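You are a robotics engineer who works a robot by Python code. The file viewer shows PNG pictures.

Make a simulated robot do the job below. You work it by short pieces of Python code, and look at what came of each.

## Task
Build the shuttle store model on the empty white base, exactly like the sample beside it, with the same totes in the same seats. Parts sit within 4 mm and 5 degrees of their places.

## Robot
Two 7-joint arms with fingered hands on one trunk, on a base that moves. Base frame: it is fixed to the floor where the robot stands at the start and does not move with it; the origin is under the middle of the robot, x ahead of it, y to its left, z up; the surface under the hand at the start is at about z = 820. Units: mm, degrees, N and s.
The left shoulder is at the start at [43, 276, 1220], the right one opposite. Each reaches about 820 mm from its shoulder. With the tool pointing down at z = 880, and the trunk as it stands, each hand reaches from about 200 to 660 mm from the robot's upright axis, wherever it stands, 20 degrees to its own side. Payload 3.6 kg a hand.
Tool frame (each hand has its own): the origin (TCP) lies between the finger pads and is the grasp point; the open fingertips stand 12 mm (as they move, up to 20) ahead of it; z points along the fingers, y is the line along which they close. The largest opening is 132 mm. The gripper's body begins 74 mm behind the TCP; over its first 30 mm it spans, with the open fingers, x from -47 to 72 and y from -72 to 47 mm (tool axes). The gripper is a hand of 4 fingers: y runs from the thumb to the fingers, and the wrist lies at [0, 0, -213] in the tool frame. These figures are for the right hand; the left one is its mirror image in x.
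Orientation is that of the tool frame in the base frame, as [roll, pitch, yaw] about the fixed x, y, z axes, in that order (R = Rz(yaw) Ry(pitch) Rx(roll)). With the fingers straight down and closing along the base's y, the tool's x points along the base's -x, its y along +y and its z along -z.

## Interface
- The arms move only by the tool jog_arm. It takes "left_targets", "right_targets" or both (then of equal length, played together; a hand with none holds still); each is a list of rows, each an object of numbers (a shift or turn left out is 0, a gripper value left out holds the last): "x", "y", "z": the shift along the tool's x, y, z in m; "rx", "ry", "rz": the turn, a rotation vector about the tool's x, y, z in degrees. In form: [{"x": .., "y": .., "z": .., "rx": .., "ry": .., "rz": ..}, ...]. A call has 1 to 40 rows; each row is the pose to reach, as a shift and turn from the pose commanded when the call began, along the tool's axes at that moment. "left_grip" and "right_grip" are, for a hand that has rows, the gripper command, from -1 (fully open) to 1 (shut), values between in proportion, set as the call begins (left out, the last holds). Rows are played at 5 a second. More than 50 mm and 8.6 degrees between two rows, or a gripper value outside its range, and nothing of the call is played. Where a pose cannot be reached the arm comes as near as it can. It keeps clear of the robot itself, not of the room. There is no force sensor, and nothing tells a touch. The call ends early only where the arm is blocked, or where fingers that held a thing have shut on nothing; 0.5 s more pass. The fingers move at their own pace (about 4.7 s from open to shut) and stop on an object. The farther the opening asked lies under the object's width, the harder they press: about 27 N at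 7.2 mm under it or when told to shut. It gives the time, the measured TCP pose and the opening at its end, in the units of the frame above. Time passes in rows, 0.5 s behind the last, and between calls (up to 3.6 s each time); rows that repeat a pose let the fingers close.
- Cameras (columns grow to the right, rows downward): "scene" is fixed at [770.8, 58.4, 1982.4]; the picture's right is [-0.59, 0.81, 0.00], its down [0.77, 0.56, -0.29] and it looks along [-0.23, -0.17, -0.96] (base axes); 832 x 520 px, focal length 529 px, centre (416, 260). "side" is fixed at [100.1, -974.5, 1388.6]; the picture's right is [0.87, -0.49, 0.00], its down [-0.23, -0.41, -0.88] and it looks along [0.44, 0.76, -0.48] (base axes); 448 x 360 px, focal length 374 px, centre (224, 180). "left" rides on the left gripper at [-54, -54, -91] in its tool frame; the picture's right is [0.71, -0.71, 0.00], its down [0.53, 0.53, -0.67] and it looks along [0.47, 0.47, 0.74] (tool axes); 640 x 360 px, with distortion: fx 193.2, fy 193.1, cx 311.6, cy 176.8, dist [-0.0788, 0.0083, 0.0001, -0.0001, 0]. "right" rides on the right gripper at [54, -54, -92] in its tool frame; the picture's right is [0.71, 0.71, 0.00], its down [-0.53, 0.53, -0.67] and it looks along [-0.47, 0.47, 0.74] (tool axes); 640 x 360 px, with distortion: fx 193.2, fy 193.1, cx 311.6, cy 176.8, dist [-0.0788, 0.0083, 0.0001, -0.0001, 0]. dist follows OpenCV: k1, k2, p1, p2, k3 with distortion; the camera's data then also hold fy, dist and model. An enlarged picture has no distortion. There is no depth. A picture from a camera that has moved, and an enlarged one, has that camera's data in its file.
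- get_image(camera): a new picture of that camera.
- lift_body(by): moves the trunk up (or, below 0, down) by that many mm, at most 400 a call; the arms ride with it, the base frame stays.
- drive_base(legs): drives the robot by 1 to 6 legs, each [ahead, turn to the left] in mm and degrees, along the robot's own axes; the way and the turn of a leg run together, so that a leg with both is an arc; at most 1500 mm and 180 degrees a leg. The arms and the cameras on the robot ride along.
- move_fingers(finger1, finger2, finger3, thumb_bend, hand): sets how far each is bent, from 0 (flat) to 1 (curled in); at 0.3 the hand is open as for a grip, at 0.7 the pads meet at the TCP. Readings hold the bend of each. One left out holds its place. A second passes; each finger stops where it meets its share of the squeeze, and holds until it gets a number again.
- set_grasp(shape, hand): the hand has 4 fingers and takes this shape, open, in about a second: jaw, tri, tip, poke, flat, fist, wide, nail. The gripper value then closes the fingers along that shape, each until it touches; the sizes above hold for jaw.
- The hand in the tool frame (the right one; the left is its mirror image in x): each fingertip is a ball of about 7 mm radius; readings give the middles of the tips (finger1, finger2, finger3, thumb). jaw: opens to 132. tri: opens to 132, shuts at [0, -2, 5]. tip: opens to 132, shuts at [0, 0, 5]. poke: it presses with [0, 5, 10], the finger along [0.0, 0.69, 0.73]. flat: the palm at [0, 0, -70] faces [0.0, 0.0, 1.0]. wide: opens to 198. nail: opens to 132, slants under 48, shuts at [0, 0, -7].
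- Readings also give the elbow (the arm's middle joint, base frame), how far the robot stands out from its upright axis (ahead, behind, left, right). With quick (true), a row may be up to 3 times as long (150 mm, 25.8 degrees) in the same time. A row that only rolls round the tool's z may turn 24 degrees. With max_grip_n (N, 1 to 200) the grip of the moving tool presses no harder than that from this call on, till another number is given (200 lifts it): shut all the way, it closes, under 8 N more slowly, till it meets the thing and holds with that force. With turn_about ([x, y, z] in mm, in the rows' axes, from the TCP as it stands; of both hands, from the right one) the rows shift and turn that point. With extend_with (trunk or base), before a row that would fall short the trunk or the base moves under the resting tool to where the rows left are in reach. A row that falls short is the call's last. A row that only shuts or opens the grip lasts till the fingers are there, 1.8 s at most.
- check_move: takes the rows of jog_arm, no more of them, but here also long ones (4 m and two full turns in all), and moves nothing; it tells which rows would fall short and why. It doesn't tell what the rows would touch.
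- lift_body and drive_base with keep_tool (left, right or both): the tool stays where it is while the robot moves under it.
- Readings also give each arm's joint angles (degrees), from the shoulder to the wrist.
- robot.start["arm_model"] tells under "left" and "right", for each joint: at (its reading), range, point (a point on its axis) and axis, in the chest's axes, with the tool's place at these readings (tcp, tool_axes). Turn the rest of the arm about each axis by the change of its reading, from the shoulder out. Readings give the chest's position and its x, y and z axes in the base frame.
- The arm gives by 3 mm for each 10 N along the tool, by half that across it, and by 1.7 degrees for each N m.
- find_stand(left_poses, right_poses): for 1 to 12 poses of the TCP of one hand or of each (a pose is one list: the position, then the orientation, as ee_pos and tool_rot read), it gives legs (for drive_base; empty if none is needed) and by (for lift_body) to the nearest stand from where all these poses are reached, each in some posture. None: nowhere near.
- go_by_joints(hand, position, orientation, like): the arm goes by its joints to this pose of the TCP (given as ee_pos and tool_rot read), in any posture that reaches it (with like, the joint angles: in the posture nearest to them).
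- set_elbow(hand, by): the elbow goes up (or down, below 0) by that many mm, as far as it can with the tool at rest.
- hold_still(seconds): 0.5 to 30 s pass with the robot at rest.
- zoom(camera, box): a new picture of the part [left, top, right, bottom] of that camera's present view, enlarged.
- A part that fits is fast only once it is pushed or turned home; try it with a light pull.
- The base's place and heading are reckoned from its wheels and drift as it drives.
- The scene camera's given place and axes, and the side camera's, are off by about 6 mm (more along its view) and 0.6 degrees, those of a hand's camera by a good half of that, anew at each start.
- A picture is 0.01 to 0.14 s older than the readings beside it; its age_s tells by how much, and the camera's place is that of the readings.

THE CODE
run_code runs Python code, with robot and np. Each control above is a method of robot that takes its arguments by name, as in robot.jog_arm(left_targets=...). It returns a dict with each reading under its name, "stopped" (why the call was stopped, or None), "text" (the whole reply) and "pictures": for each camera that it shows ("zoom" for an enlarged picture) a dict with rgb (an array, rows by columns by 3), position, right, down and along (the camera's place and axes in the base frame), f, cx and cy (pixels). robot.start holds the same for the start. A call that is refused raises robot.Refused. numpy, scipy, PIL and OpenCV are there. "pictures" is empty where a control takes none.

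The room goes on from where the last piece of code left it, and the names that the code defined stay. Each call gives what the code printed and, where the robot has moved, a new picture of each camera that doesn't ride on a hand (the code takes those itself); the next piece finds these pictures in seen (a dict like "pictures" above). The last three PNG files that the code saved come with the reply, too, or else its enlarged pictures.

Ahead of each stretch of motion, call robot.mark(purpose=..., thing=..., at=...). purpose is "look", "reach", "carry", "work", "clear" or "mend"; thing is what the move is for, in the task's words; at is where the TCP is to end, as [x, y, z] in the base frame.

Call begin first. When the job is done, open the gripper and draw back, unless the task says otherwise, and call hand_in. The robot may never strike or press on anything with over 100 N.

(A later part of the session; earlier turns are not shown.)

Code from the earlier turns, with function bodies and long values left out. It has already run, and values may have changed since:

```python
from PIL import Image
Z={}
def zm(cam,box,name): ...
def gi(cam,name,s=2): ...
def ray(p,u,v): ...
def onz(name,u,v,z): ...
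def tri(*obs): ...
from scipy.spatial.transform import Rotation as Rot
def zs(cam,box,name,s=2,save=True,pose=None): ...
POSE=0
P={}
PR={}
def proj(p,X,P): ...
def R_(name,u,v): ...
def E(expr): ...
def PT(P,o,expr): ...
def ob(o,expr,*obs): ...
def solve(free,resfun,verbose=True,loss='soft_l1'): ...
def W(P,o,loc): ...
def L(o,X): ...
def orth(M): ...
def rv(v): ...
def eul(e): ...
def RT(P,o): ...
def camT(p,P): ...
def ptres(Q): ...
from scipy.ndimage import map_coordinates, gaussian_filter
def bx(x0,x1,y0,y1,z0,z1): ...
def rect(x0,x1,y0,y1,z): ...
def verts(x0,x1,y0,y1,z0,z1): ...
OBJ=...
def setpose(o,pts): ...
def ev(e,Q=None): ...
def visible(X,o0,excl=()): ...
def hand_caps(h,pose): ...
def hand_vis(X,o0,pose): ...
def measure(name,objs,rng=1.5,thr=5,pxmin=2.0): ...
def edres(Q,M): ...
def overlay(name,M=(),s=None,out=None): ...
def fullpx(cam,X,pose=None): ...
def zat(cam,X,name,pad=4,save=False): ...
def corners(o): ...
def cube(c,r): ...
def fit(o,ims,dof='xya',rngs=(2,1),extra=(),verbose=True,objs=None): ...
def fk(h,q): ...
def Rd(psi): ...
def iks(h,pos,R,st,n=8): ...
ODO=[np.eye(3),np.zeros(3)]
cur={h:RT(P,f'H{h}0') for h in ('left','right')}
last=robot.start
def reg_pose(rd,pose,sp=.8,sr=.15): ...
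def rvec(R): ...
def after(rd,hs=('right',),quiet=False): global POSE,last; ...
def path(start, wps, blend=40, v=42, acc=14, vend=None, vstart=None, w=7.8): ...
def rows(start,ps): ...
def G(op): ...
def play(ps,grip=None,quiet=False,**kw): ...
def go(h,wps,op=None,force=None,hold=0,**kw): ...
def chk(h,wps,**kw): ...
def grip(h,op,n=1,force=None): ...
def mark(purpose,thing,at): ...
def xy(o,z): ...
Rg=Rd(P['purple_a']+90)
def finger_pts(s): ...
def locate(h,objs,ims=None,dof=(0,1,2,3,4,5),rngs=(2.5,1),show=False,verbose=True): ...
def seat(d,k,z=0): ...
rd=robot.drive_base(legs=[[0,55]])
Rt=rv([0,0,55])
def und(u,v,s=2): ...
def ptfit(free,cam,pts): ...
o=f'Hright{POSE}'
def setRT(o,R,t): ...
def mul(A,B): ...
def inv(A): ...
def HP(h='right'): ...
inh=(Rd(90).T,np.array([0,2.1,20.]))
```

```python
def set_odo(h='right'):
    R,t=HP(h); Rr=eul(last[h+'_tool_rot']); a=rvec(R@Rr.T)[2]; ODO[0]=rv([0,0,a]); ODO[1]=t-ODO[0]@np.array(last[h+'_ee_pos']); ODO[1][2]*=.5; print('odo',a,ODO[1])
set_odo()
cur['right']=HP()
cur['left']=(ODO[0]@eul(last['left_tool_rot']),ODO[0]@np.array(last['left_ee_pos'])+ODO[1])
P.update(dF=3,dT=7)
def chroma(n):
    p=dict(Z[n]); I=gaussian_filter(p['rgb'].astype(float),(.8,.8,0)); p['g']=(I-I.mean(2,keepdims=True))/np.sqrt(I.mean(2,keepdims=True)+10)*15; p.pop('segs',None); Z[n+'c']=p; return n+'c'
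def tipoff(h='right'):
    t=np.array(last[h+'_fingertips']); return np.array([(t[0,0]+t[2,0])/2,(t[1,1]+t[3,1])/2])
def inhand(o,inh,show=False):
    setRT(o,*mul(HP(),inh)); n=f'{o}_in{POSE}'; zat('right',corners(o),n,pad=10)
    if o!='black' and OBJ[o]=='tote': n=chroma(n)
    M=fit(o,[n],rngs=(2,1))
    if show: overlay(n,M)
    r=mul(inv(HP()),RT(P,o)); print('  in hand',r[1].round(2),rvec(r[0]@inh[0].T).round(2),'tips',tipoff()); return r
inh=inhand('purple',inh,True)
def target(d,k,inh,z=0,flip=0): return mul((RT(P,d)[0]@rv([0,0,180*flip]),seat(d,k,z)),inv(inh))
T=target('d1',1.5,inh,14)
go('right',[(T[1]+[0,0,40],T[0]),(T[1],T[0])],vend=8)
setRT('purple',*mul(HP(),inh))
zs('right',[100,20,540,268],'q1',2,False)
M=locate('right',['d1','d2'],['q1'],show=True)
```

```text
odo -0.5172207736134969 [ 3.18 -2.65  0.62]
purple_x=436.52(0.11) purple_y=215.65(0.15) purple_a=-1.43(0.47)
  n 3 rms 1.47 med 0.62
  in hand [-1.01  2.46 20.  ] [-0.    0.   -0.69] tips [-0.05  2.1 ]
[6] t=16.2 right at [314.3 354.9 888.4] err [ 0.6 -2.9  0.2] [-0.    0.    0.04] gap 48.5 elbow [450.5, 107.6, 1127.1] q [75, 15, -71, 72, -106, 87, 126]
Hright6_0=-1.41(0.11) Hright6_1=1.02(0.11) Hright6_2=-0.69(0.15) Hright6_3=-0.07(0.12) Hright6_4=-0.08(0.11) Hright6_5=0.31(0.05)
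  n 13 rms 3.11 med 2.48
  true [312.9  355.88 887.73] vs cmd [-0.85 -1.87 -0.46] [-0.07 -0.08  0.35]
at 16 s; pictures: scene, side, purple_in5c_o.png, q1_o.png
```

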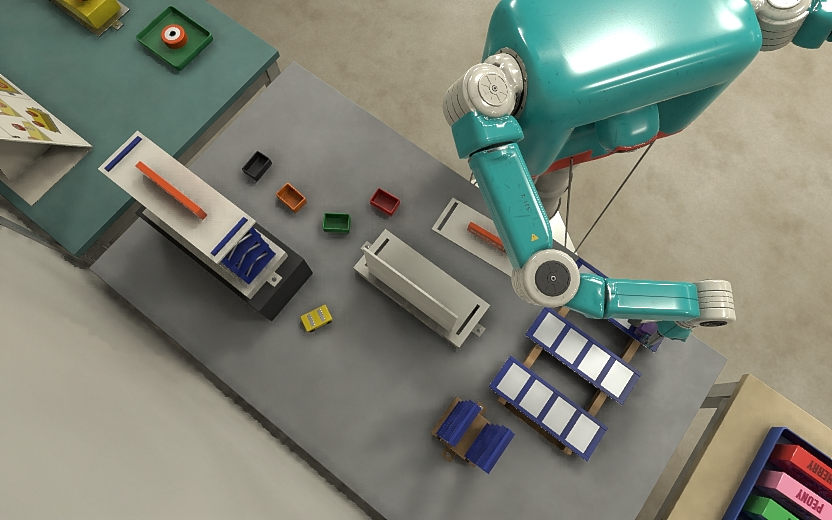

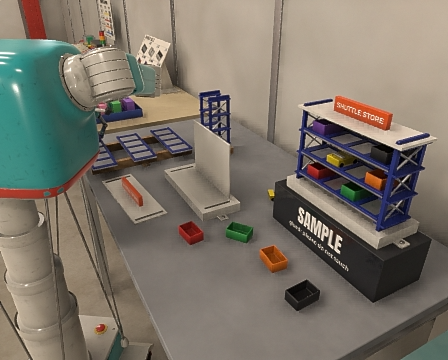

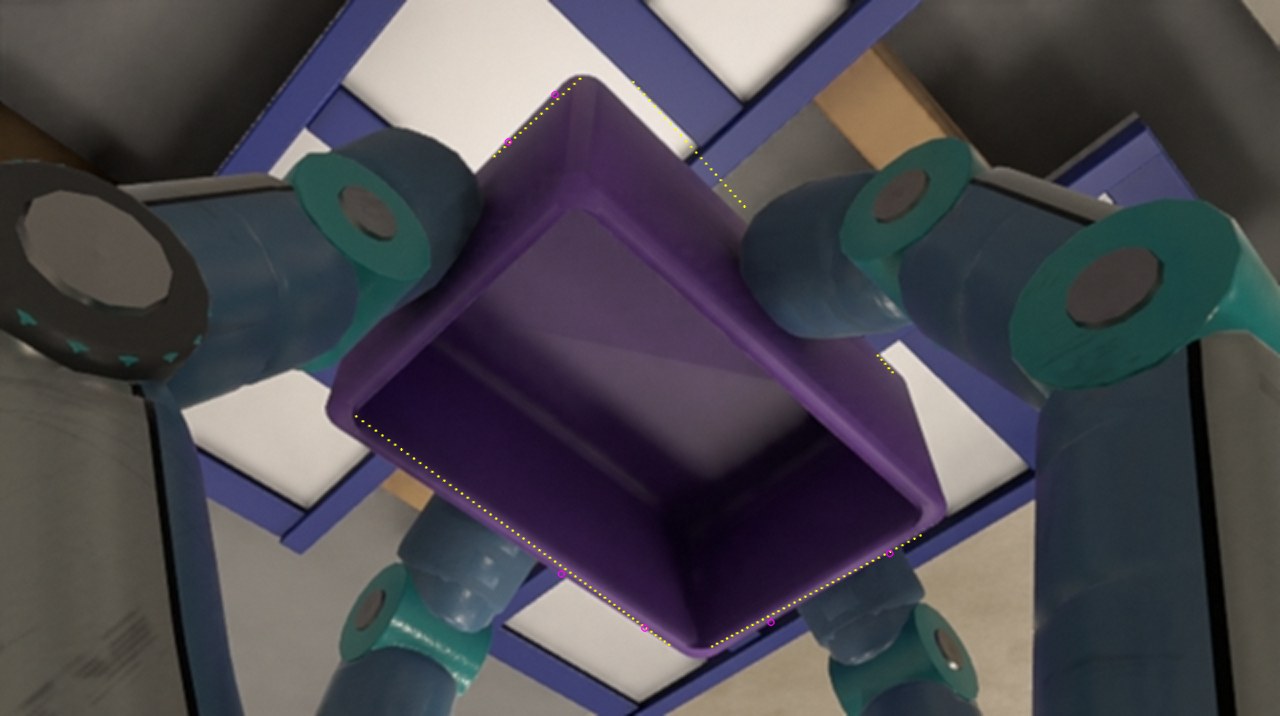

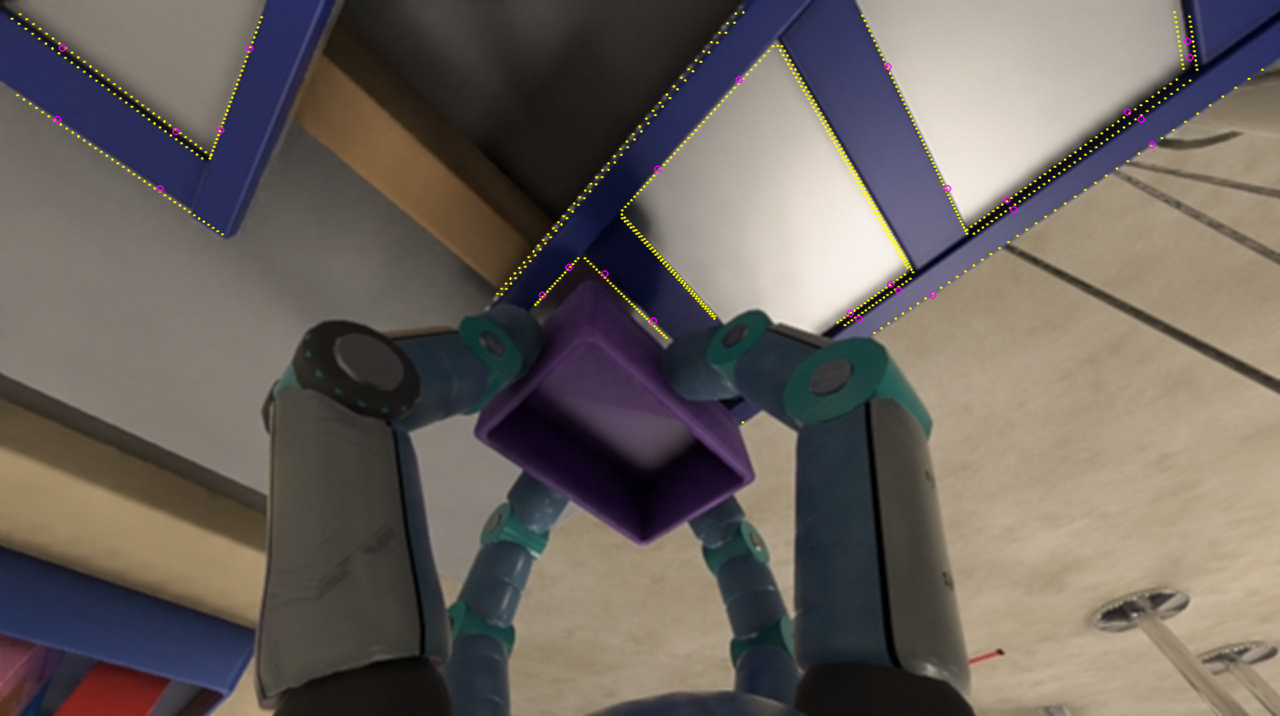

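```python
def cfit(free,obs,verbose=True):
    f=lambda Q:np.concatenate([(proj(Z[n],PT(Q,o,e),Q)[0]-np.array([u,v])/Z[n]['s'])/1.5 for o,e,n,u,v in obs])
    solve(free,f,verbose); print((f(P)*1.5).round(1))
P.update(t0_x=405.66,t0_y=-559.15,t0_a=-48.16,cL=29.4,cW=19.4,cl=29,cw=19,cH=24)
n1,n2='purple_right1','purple_side0'
cfit(['t0_x','t0_y','t0_a','cL','cW','cl','cw','cH','Hright1_0','Hright1_1','Hright1_2'],[('t0','cL,-cW,cH',n1,586,160),('t0','cL,cW,cH',n1,361,392),('t0','-cL,cW,cH',n1,703,654),('t0','-cL,-cW,cH',n1,923,496),('t0','cl,-cw,0.5',n1,595,88),('t0','-cl,-cw,0.5',n1,893,400),('t0','cl,cw,0.5',n1,395,305),
 ('t0','-cL,-cW,cH',n2,297,437),('t0','-cL,cW,cH',n2,383,228),('t0','cL,cW,cH',n2,821,334),('t0','cL,-cW,cH',n2,750,558),('t0','cl,-cw,.5',n2,740,689),('t0','-cl,-cw,.5',n2,299,577)])
setRT('t1',*mul(RT(P,'Hright5'),inh)); n1='purple_in5'
cfit([f't1_{d}' for d in 'xyzrpa'],[('t1','cL,-cW,cH',n1,578,178),('t1','cL,cW,cH',n1,325,410),('t1','-cL,cW,cH',n1,703,660),('t1','-cL,-cW,cH',n1,948,508),('t1','cl,-cw,0.5',n1,583,72),('t1','-cl,-cw,0.5',n1,905,378),('t1','cl,cw,0.5',n1,335,368)])
r=mul(inv(RT(P,'Hright5')),RT(P,'t1')); print(r[1],rvec(r[0]@Rd(90)))
zat('scene',corners('purple'),'q2',save=True)
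zat('right',cube(W(P,'purple',[15,-10,0]),[25,25,10]),'q3',save=True)
```

```text
t0_x=405.55(0.28) t0_y=-559.26(0.32) t0_a=-48.35(0.21) cL=29.11(0.18) cW=18.93(0.18) cl=28.83(0.21) cw=19.14(0.25) cH=24.16(0.42) Hright1_0=0.23(0.29) Hright1_1=-0.92(0.38) Hright1_2=-0.07(0.59)
[-0.6 -1.6  0.8  0.  -0.7  0.9 -0.1  0.5  0.2 -0.4 -0.1 -0.   0.3  0.3  0.9  1.  -0.2 -0.  -1.6  0.1  0.7 -1.  -0.3  0.4 -0.3 -1.3]
t1_x=438.17(0.36) t1_y=214.72(0.34) t1_z=963.00(0.52) t1_r=1.99(0.61) t1_p=-1.46(0.54) t1_a=-2.45(0.31)
[  0.2  -0.8  -0.6   6.7  -0.1   0.6   0.7  -0.3  -1.5  -0.1  -2.3   0.9  12.1 -33.9]
[-0.15  0.78 18.05] [ 1.51 -1.92  0.31]
at 16 s; pictures: q2.png, q3.png
```

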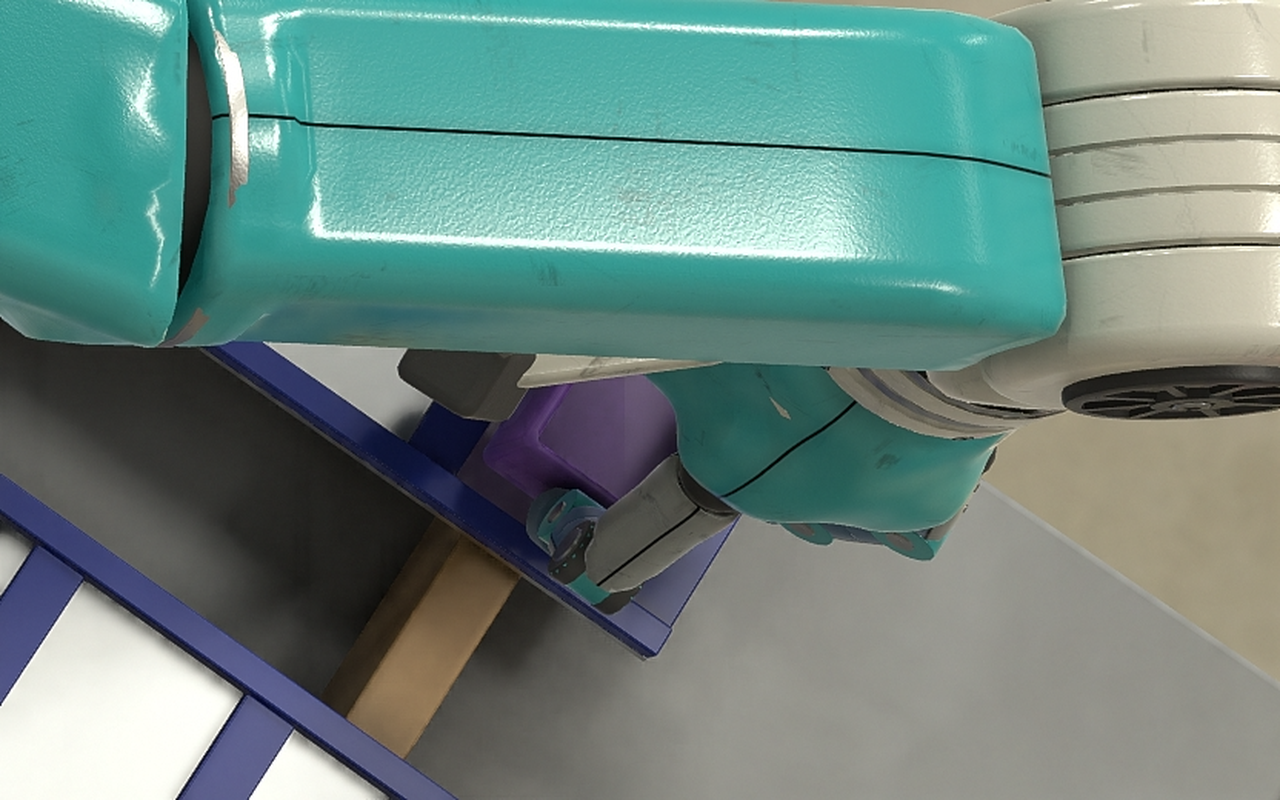

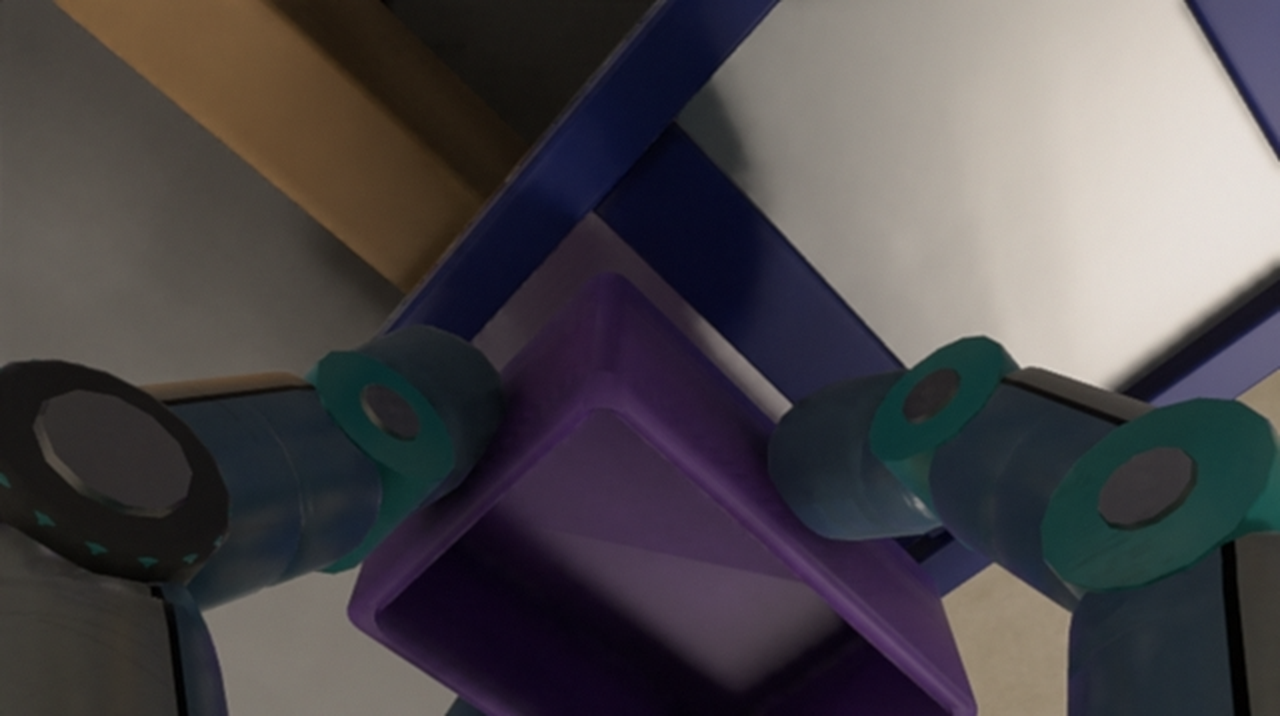

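```python
for k in list(P):
    if k[:3] in('t0_','t1_'): del P[k]
P.update(tL=29.6,tW=19.6,tH=24.5)
inh=(Rd(90).T,np.array([-.3,1.3,18.6]))
cur['right']=HP()
T=target('d1',1.5,inh,0.4)
go('right',[(T[1],T[0])],acc=5)
setRT('purple',*mul(HP(),inh))
zs('right',[100,20,540,268],'q1',2,False)
M=locate('right',['d1','d2'],['q1'],show=True)
print(L('d1',mul(HP(),inh)[1])-[0,1.5*P['stP'],34])
zat('right',cube(W(P,'purple',[15,-10,0]),[25,25,10]),'q3',save=True)
```

```text
[7] t=17.5 right at [315.5 358.6 875.5] err [2.8 0.1 2.3] [ 0.1  -0.1  -0.55] gap 48.6 elbow [441.7, 108.6, 1121.0] q [74, 14, -72, 70, -106, 85, 125]
Hright7_0=-0.81(0.31) Hright7_1=1.63(0.10) Hright7_2=0.43(0.23) Hright7_3=0.10(0.13) Hright7_4=0.13(0.12) Hright7_5=-0.20(0.10)
  n 10 rms 2.45 med 2.39
  true [314.64 360.28 875.96] vs cmd [2.02 1.77 2.77] [ 0.2   0.03 -0.74]
[1.97 1.9  3.14]
at 18 s; pictures: scene, side, q1_o.png, q3.png
```

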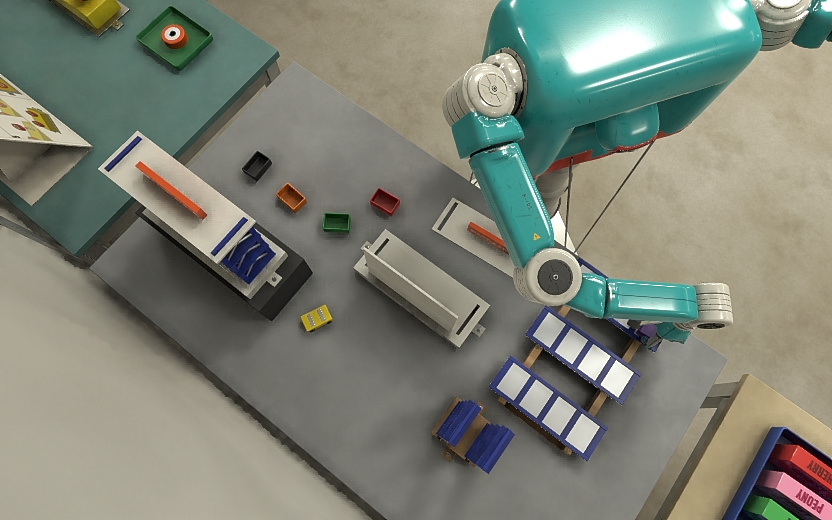

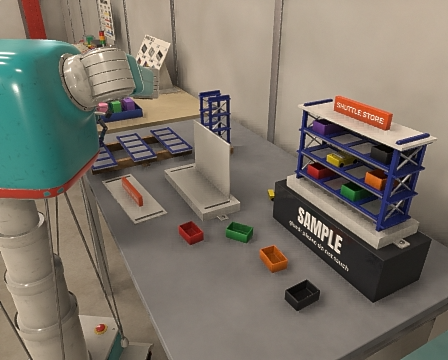

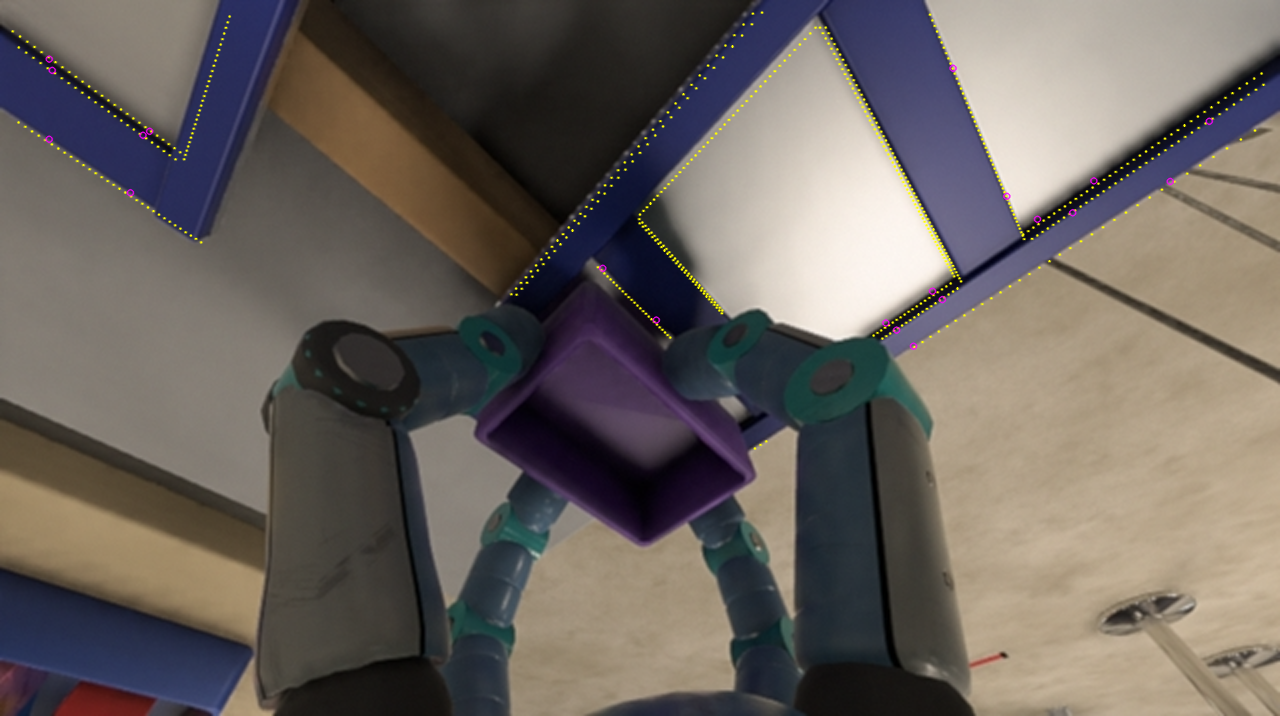

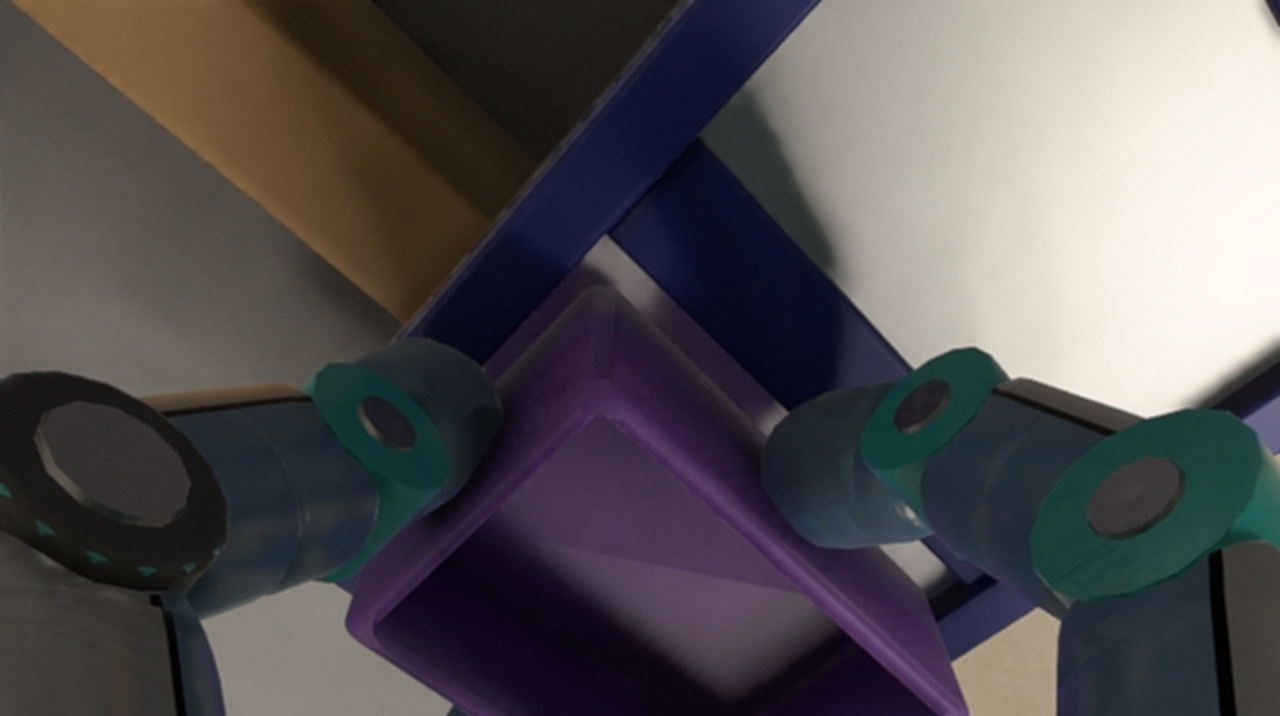

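```python
r=robot.get_image(camera='right'); print(r['text']); print(r['pictures']['right']['position'],Z['q1']['position'],Z['q3']['position'])
zs('right',[100,20,540,268],'q1',2,False)
o=f'Hright{POSE}'
for i in range(3): PR[f'{o}_{i}']=(0,1.5)
M=locate('right',['d1','d2'],['q1'],rngs=(4,3,1.5,1),show=True)
print(L('d1',mul(HP(),inh)[1])-[0,1.5*P['stP'],34])
zat('scene',corners('d1'),'q2'); M=measure('q2',['d1']); overlay('q2',M)
```

```text
taken
[361.3 310.5 967.4] [361.3 310.5 967.4] [361.3 310.5 967.4]
Hright7_0=-3.00(0.09) Hright7_1=1.37(0.09) Hright7_2=-0.76(0.15) Hright7_3=0.12(0.12) Hright7_4=-0.17(0.10) Hright7_5=0.14(0.05)
  n 12 rms 3.05 med 2.12
  true [312.45 360.02 874.76] vs cmd [-0.17  1.5   1.58] [ 0.22 -0.28 -0.41]
[-0.12  1.58  1.93]
at 18 s; pictures: q1_o.png, q2_o.png
```

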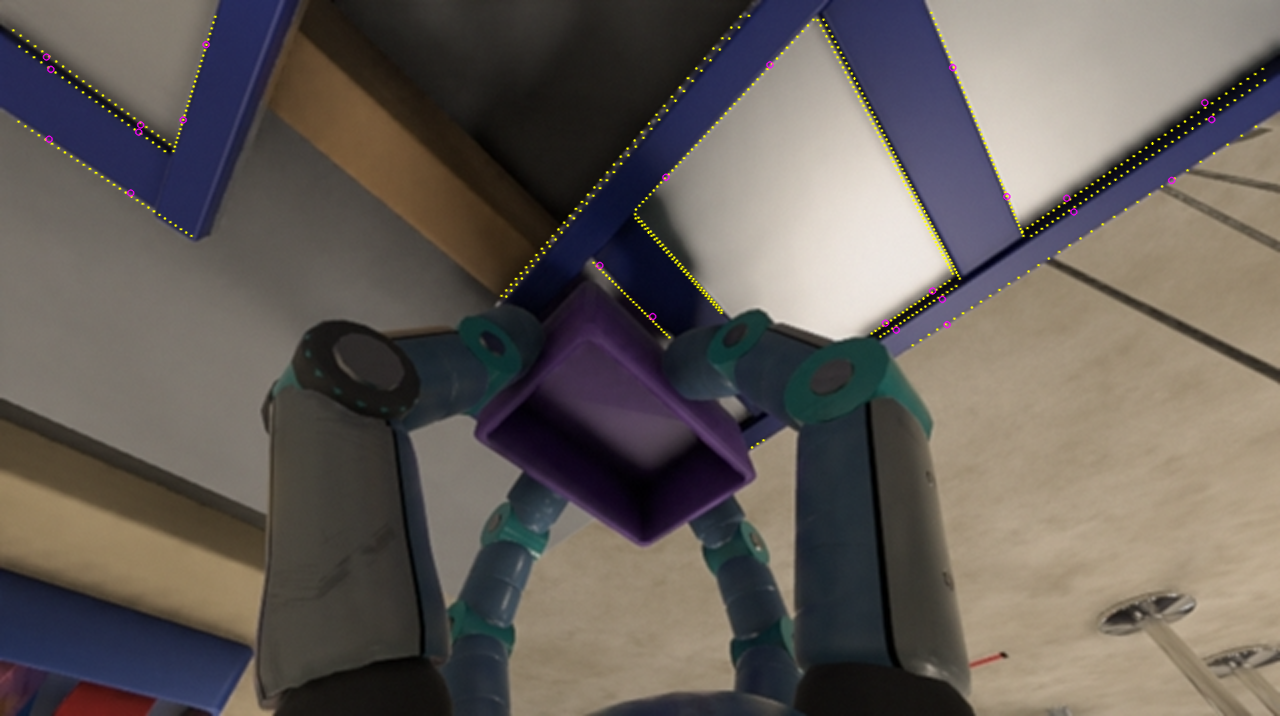

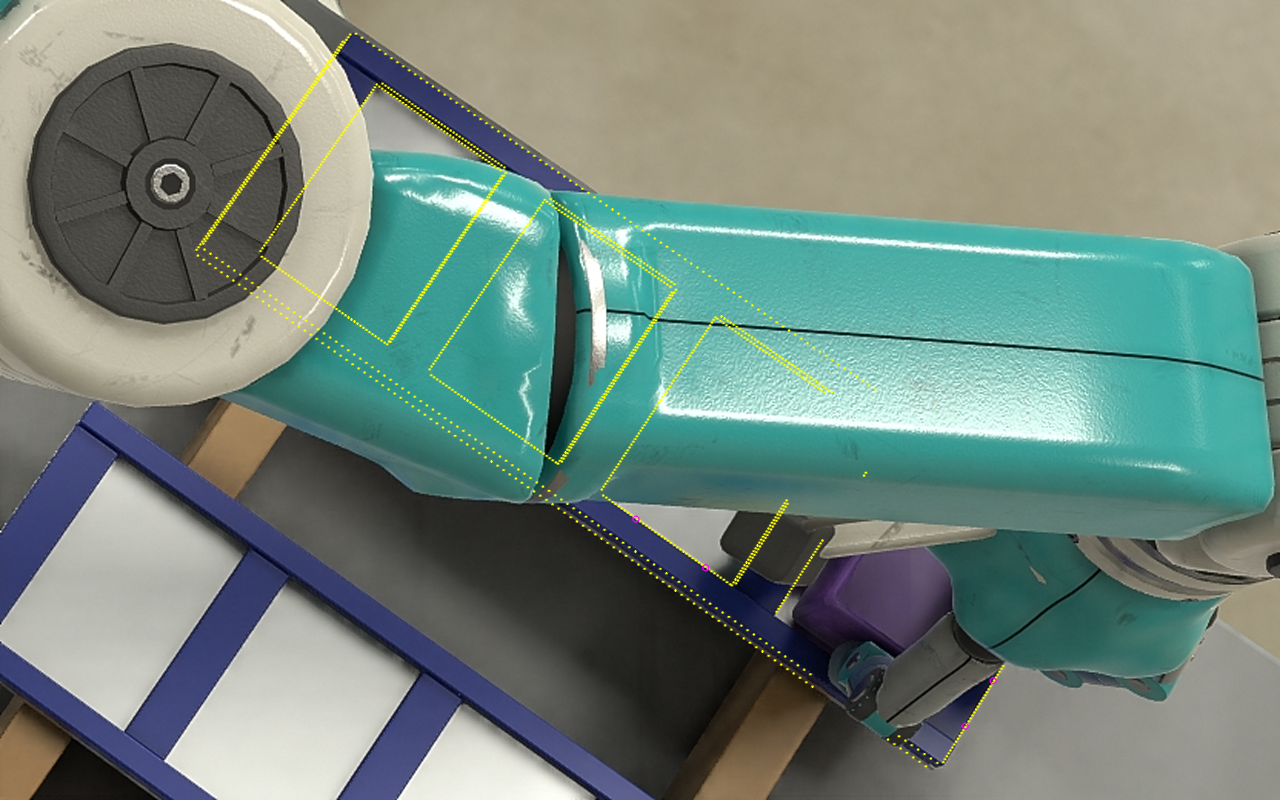

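```python
go('right',[(cur['right'][1]+[0,-1.8,-.2],None)],hold=1)
def loc2(objs,box=(100,20,540,268),show=True,verbose=False):
    zs('right',box,f'q{POSE}',2,False); o=f'Hright{POSE}'
    for i in range(3): PR[f'{o}_{i}']=(0,1.5)
    return locate('right',objs,[f'q{POSE}'],rngs=(4,3,1.5,1),show=show,verbose=verbose)
M=loc2(['d1','d2'])
print(L('d1',mul(HP(),inh)[1])-[0,1.5*P['stP'],34])
zat('right',cube(W(P,'purple',[15,-10,0]),[25,25,10]),'q3',save=True)
```

```text
[8] t=18.4 right at [314.7 357.5 875.6] err [2.1 0.7 2.6] [ 0.3  -0.11 -0.55] gap 48.7 elbow [443.5, 108.8, 1121.6] q [74, 14, -72, 70, -106, 85, 125]
  true [312.7  359.34 874.43] vs cmd [0.08 2.63 1.44] [ 0.44 -0.28 -0.41]
[0.15 0.98 1.6 ]
at 18 s; pictures: scene, side, q8_o.png, q3.png
```

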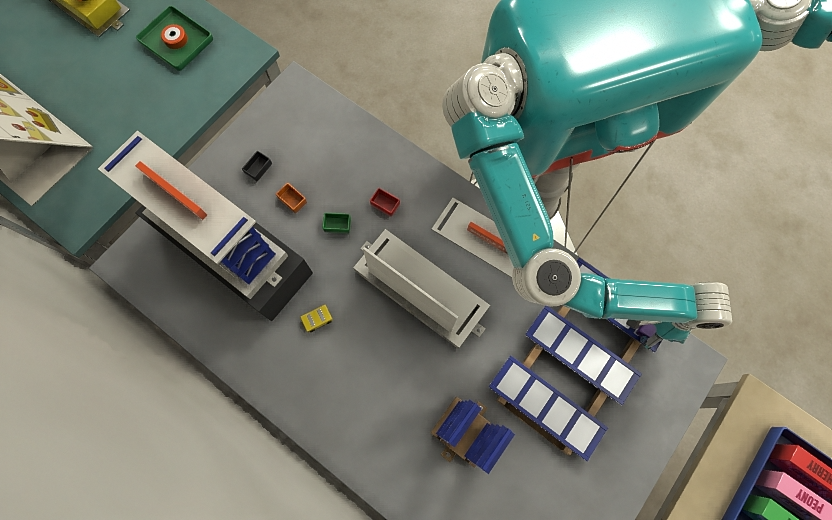

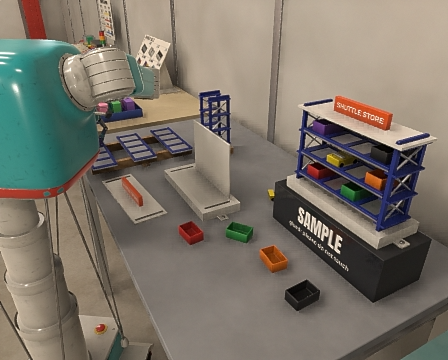

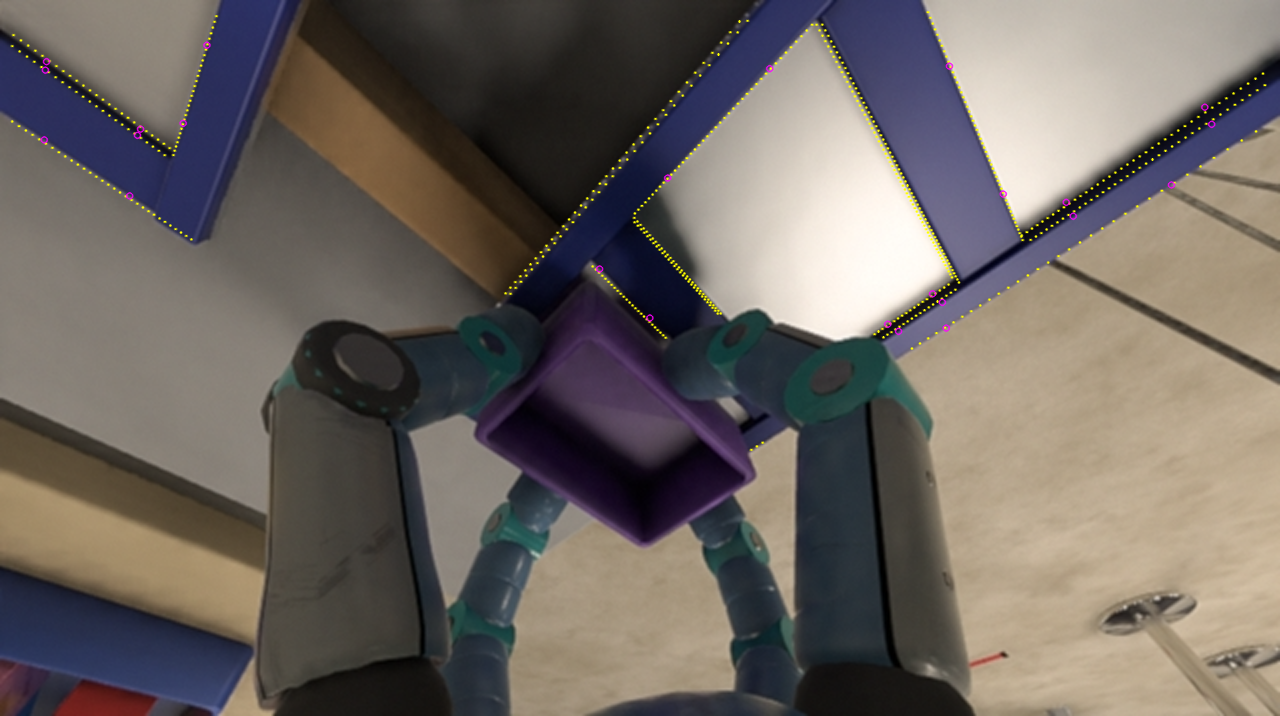

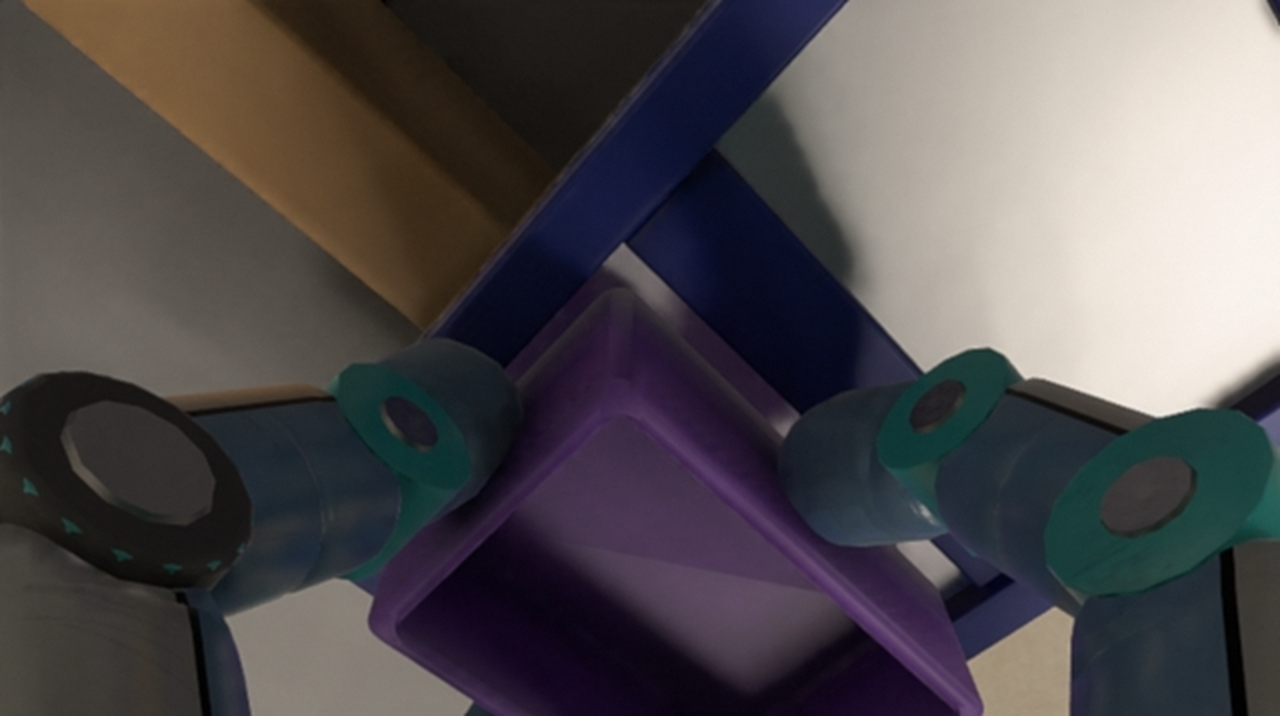

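```python
Z['q3']['rgb0']=Z['q3']['rgb']
im=(255*(Z['q3']['rgb']/255.)**.55).astype('uint8'); Image.fromarray(im).resize((1280,716),Image.LANCZOS).save('q3b.png')
for nm,u,v in [('lip corner',622,243),('lip far',985,587),('tote edge',650,305),('tote edge',780,437),('tote edge',935,600),('tote end',590,303),('tote end',530,375)]:
    print(nm,L('d1',onz('q3',u,v,P['zt']+37))-[0,1.5*P['stP'],0])
```

```text
lip corner [ 31.91 -22.06  37.  ]
lip far [-31.25 -23.21  37.  ]
tote edge [ 25.43 -19.44  37.  ]
tote edge [  3.93 -18.83  37.  ]
tote edge [-28.44 -17.39  37.  ]
tote end [ 30.08 -15.13  37.  ]
tote end [29.38 -4.36 37.  ]
at 18 s; pictures: q3b.png
```

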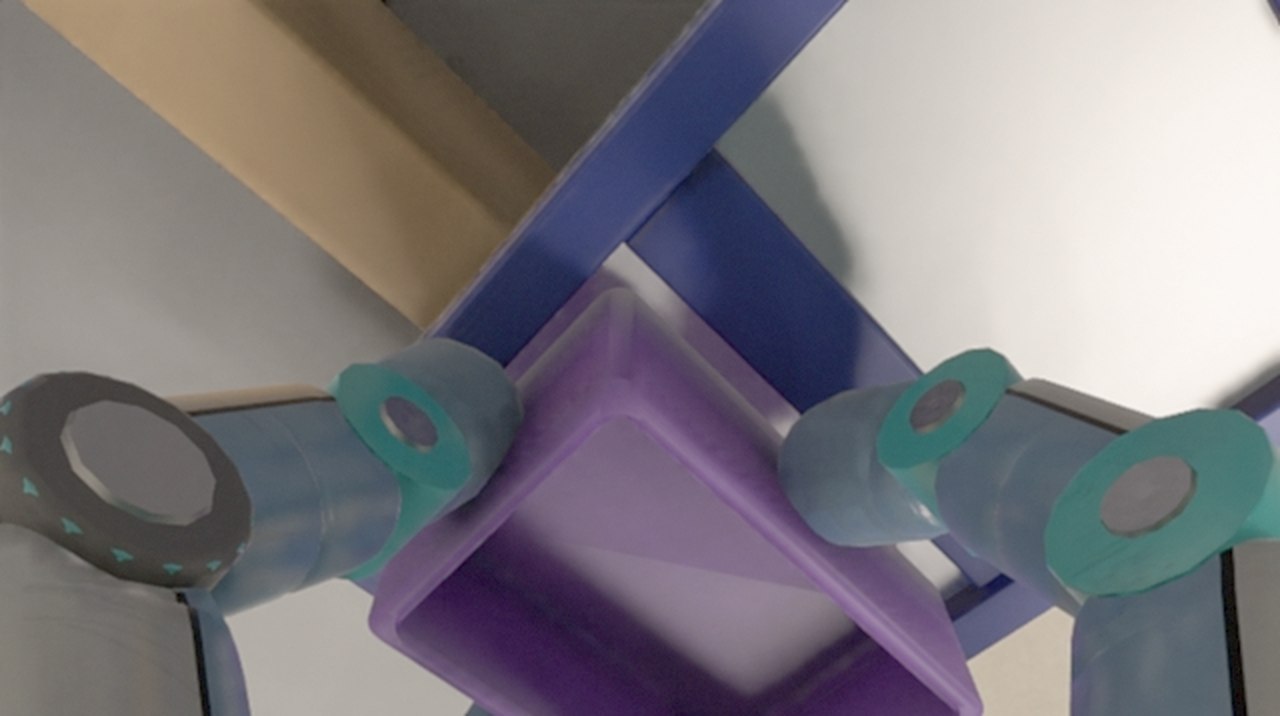

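```python
R,t=cur['right']; R2=rv([0,0,1.8])@R
play({'right':[(R2,t+[0,-.6,2.2]),(R2,t+[0,-.8,1.5]),(R2,t+[0,-.8,-.3])]})
M=loc2(['d1','d2'],show=False)
print(L('d1',mul(HP(),inh)[1])-[0,1.5*P['stP'],34])
def bright(n,g=.6):
    p=Z[n]; im=(255*(p['rgb']/255.)**g).astype('uint8'); Image.fromarray(im).resize((int(im.shape[1]*p['s']),int(im.shape[0]*p['s'])),Image.LANCZOS).save(n+'.png')
zat('right',cube(W(P,'purple',[15,-10,0]),[25,25,10]),'q3');bright('q3')
```

```text
[9] t=19.5 right at [315.7 356.  872.3] err [ 3.1  0.1 -0.4] [ 0.   -0.4  -0.15] gap 48.7 elbow [443.2, 107.2, 1120.8] q [74, 14, -72, 70, -106, 85, 123]
  true [314.14 357.42 872.48] vs cmd [ 1.52  1.51 -0.2 ] [ 0.11 -0.6  -0.19]
[ 1.74 -1.05 -0.35]
at 20 s; pictures: scene, side, q3.png
```

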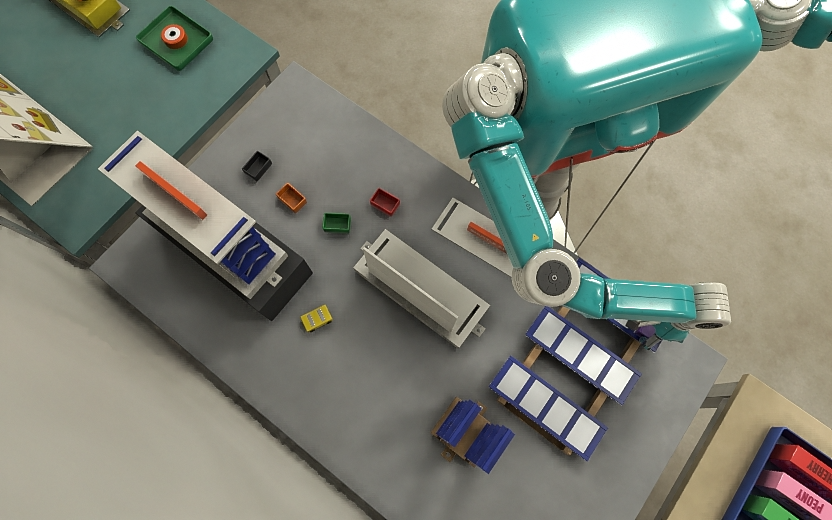

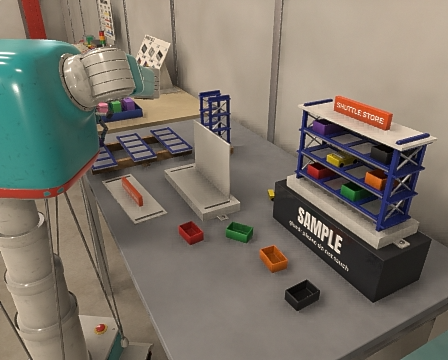

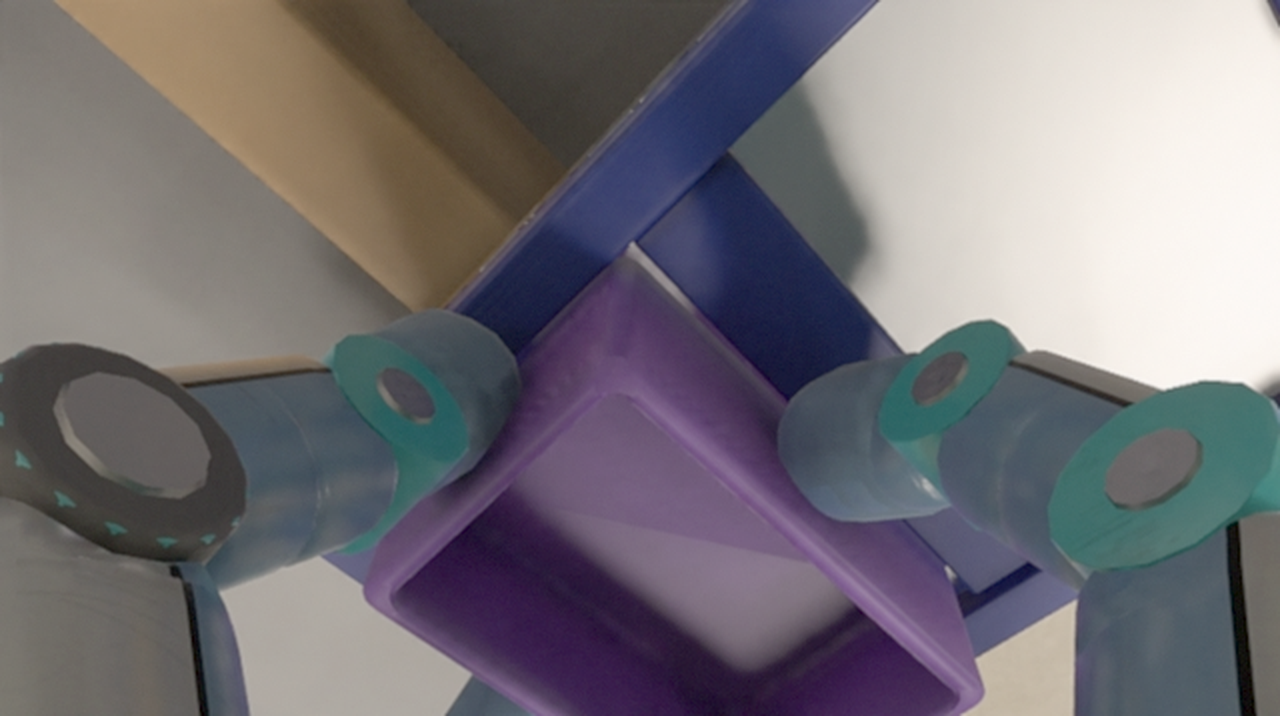

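```python
setRT('purple',RT(P,'d1')[0],seat('d1',1.5)+[1.2,0,0])
cur['right']=(rv([.07,-.1,-.2])@cur['right'][0],cur['right'][1]+[.85,1.3,.1])
t=cur['right'][1]
mark('clear','purple tote',t+[0,0,50])
grip('right',84,n=1)
Rg=Rd(P['black_a']+90)
wr=[(t+[0,0,70],cur['right'][0]),([520,110,1050],None),([585,-150,1055],None),([520,-350,1030],None),(xy('black',940),Rg),(xy('black',839.5),Rg)]
r=chk('right',wr,blend=[50,130,130,130,70],vend=9)
if 'every row' in r['text']:
    mark('reach','black tote',xy('black',839.5))
    go('right',wr,blend=[50,130,130,130,70],vend=9)
    gi('right','p1')
    zat('scene',corners('d1'),'q2'); M=measure('q2',['d1','purple']); overlay('q2',M)
```

```text
[10] t=20.9 right at [315.4 356.3 872.5] err [ 2.  -0.9 -0.3] [-0.17 -0.1   0.05] gap 84.5 elbow [443.2, 107.2, 1120.8] q [74, 14, -72, 70, -106, 85, 123]
   tips [[47.7, -0.2, 4.7], [0.1, 50.0, 5.2], [-47.7, 0.5, 4.3], [-0.2, -48.5, 5.4]] [0.45, 0.44, 0.45, 0.44]
33 rows: every row is in reach
right fingertips at the last pose, as now bent (base frame): [[513.0, -621.0, 834.0], [461.0, -575.0, 834.0], [509.0, -525.0, 834.0], [559.0, -571.0, 834.0]]
[11] t=28.8 right at [ 509.5 -579.9  840.3] err [-0.3 -1.9  0.8] [-0.1  -0.1  -0.25] gap 84.5 elbow [245.1, -453.9, 1061.1] q [-54, 29, 68, 83, -119, 92, -21]
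at 29 s; pictures: scene, side, p1.png, q2_o.png
```

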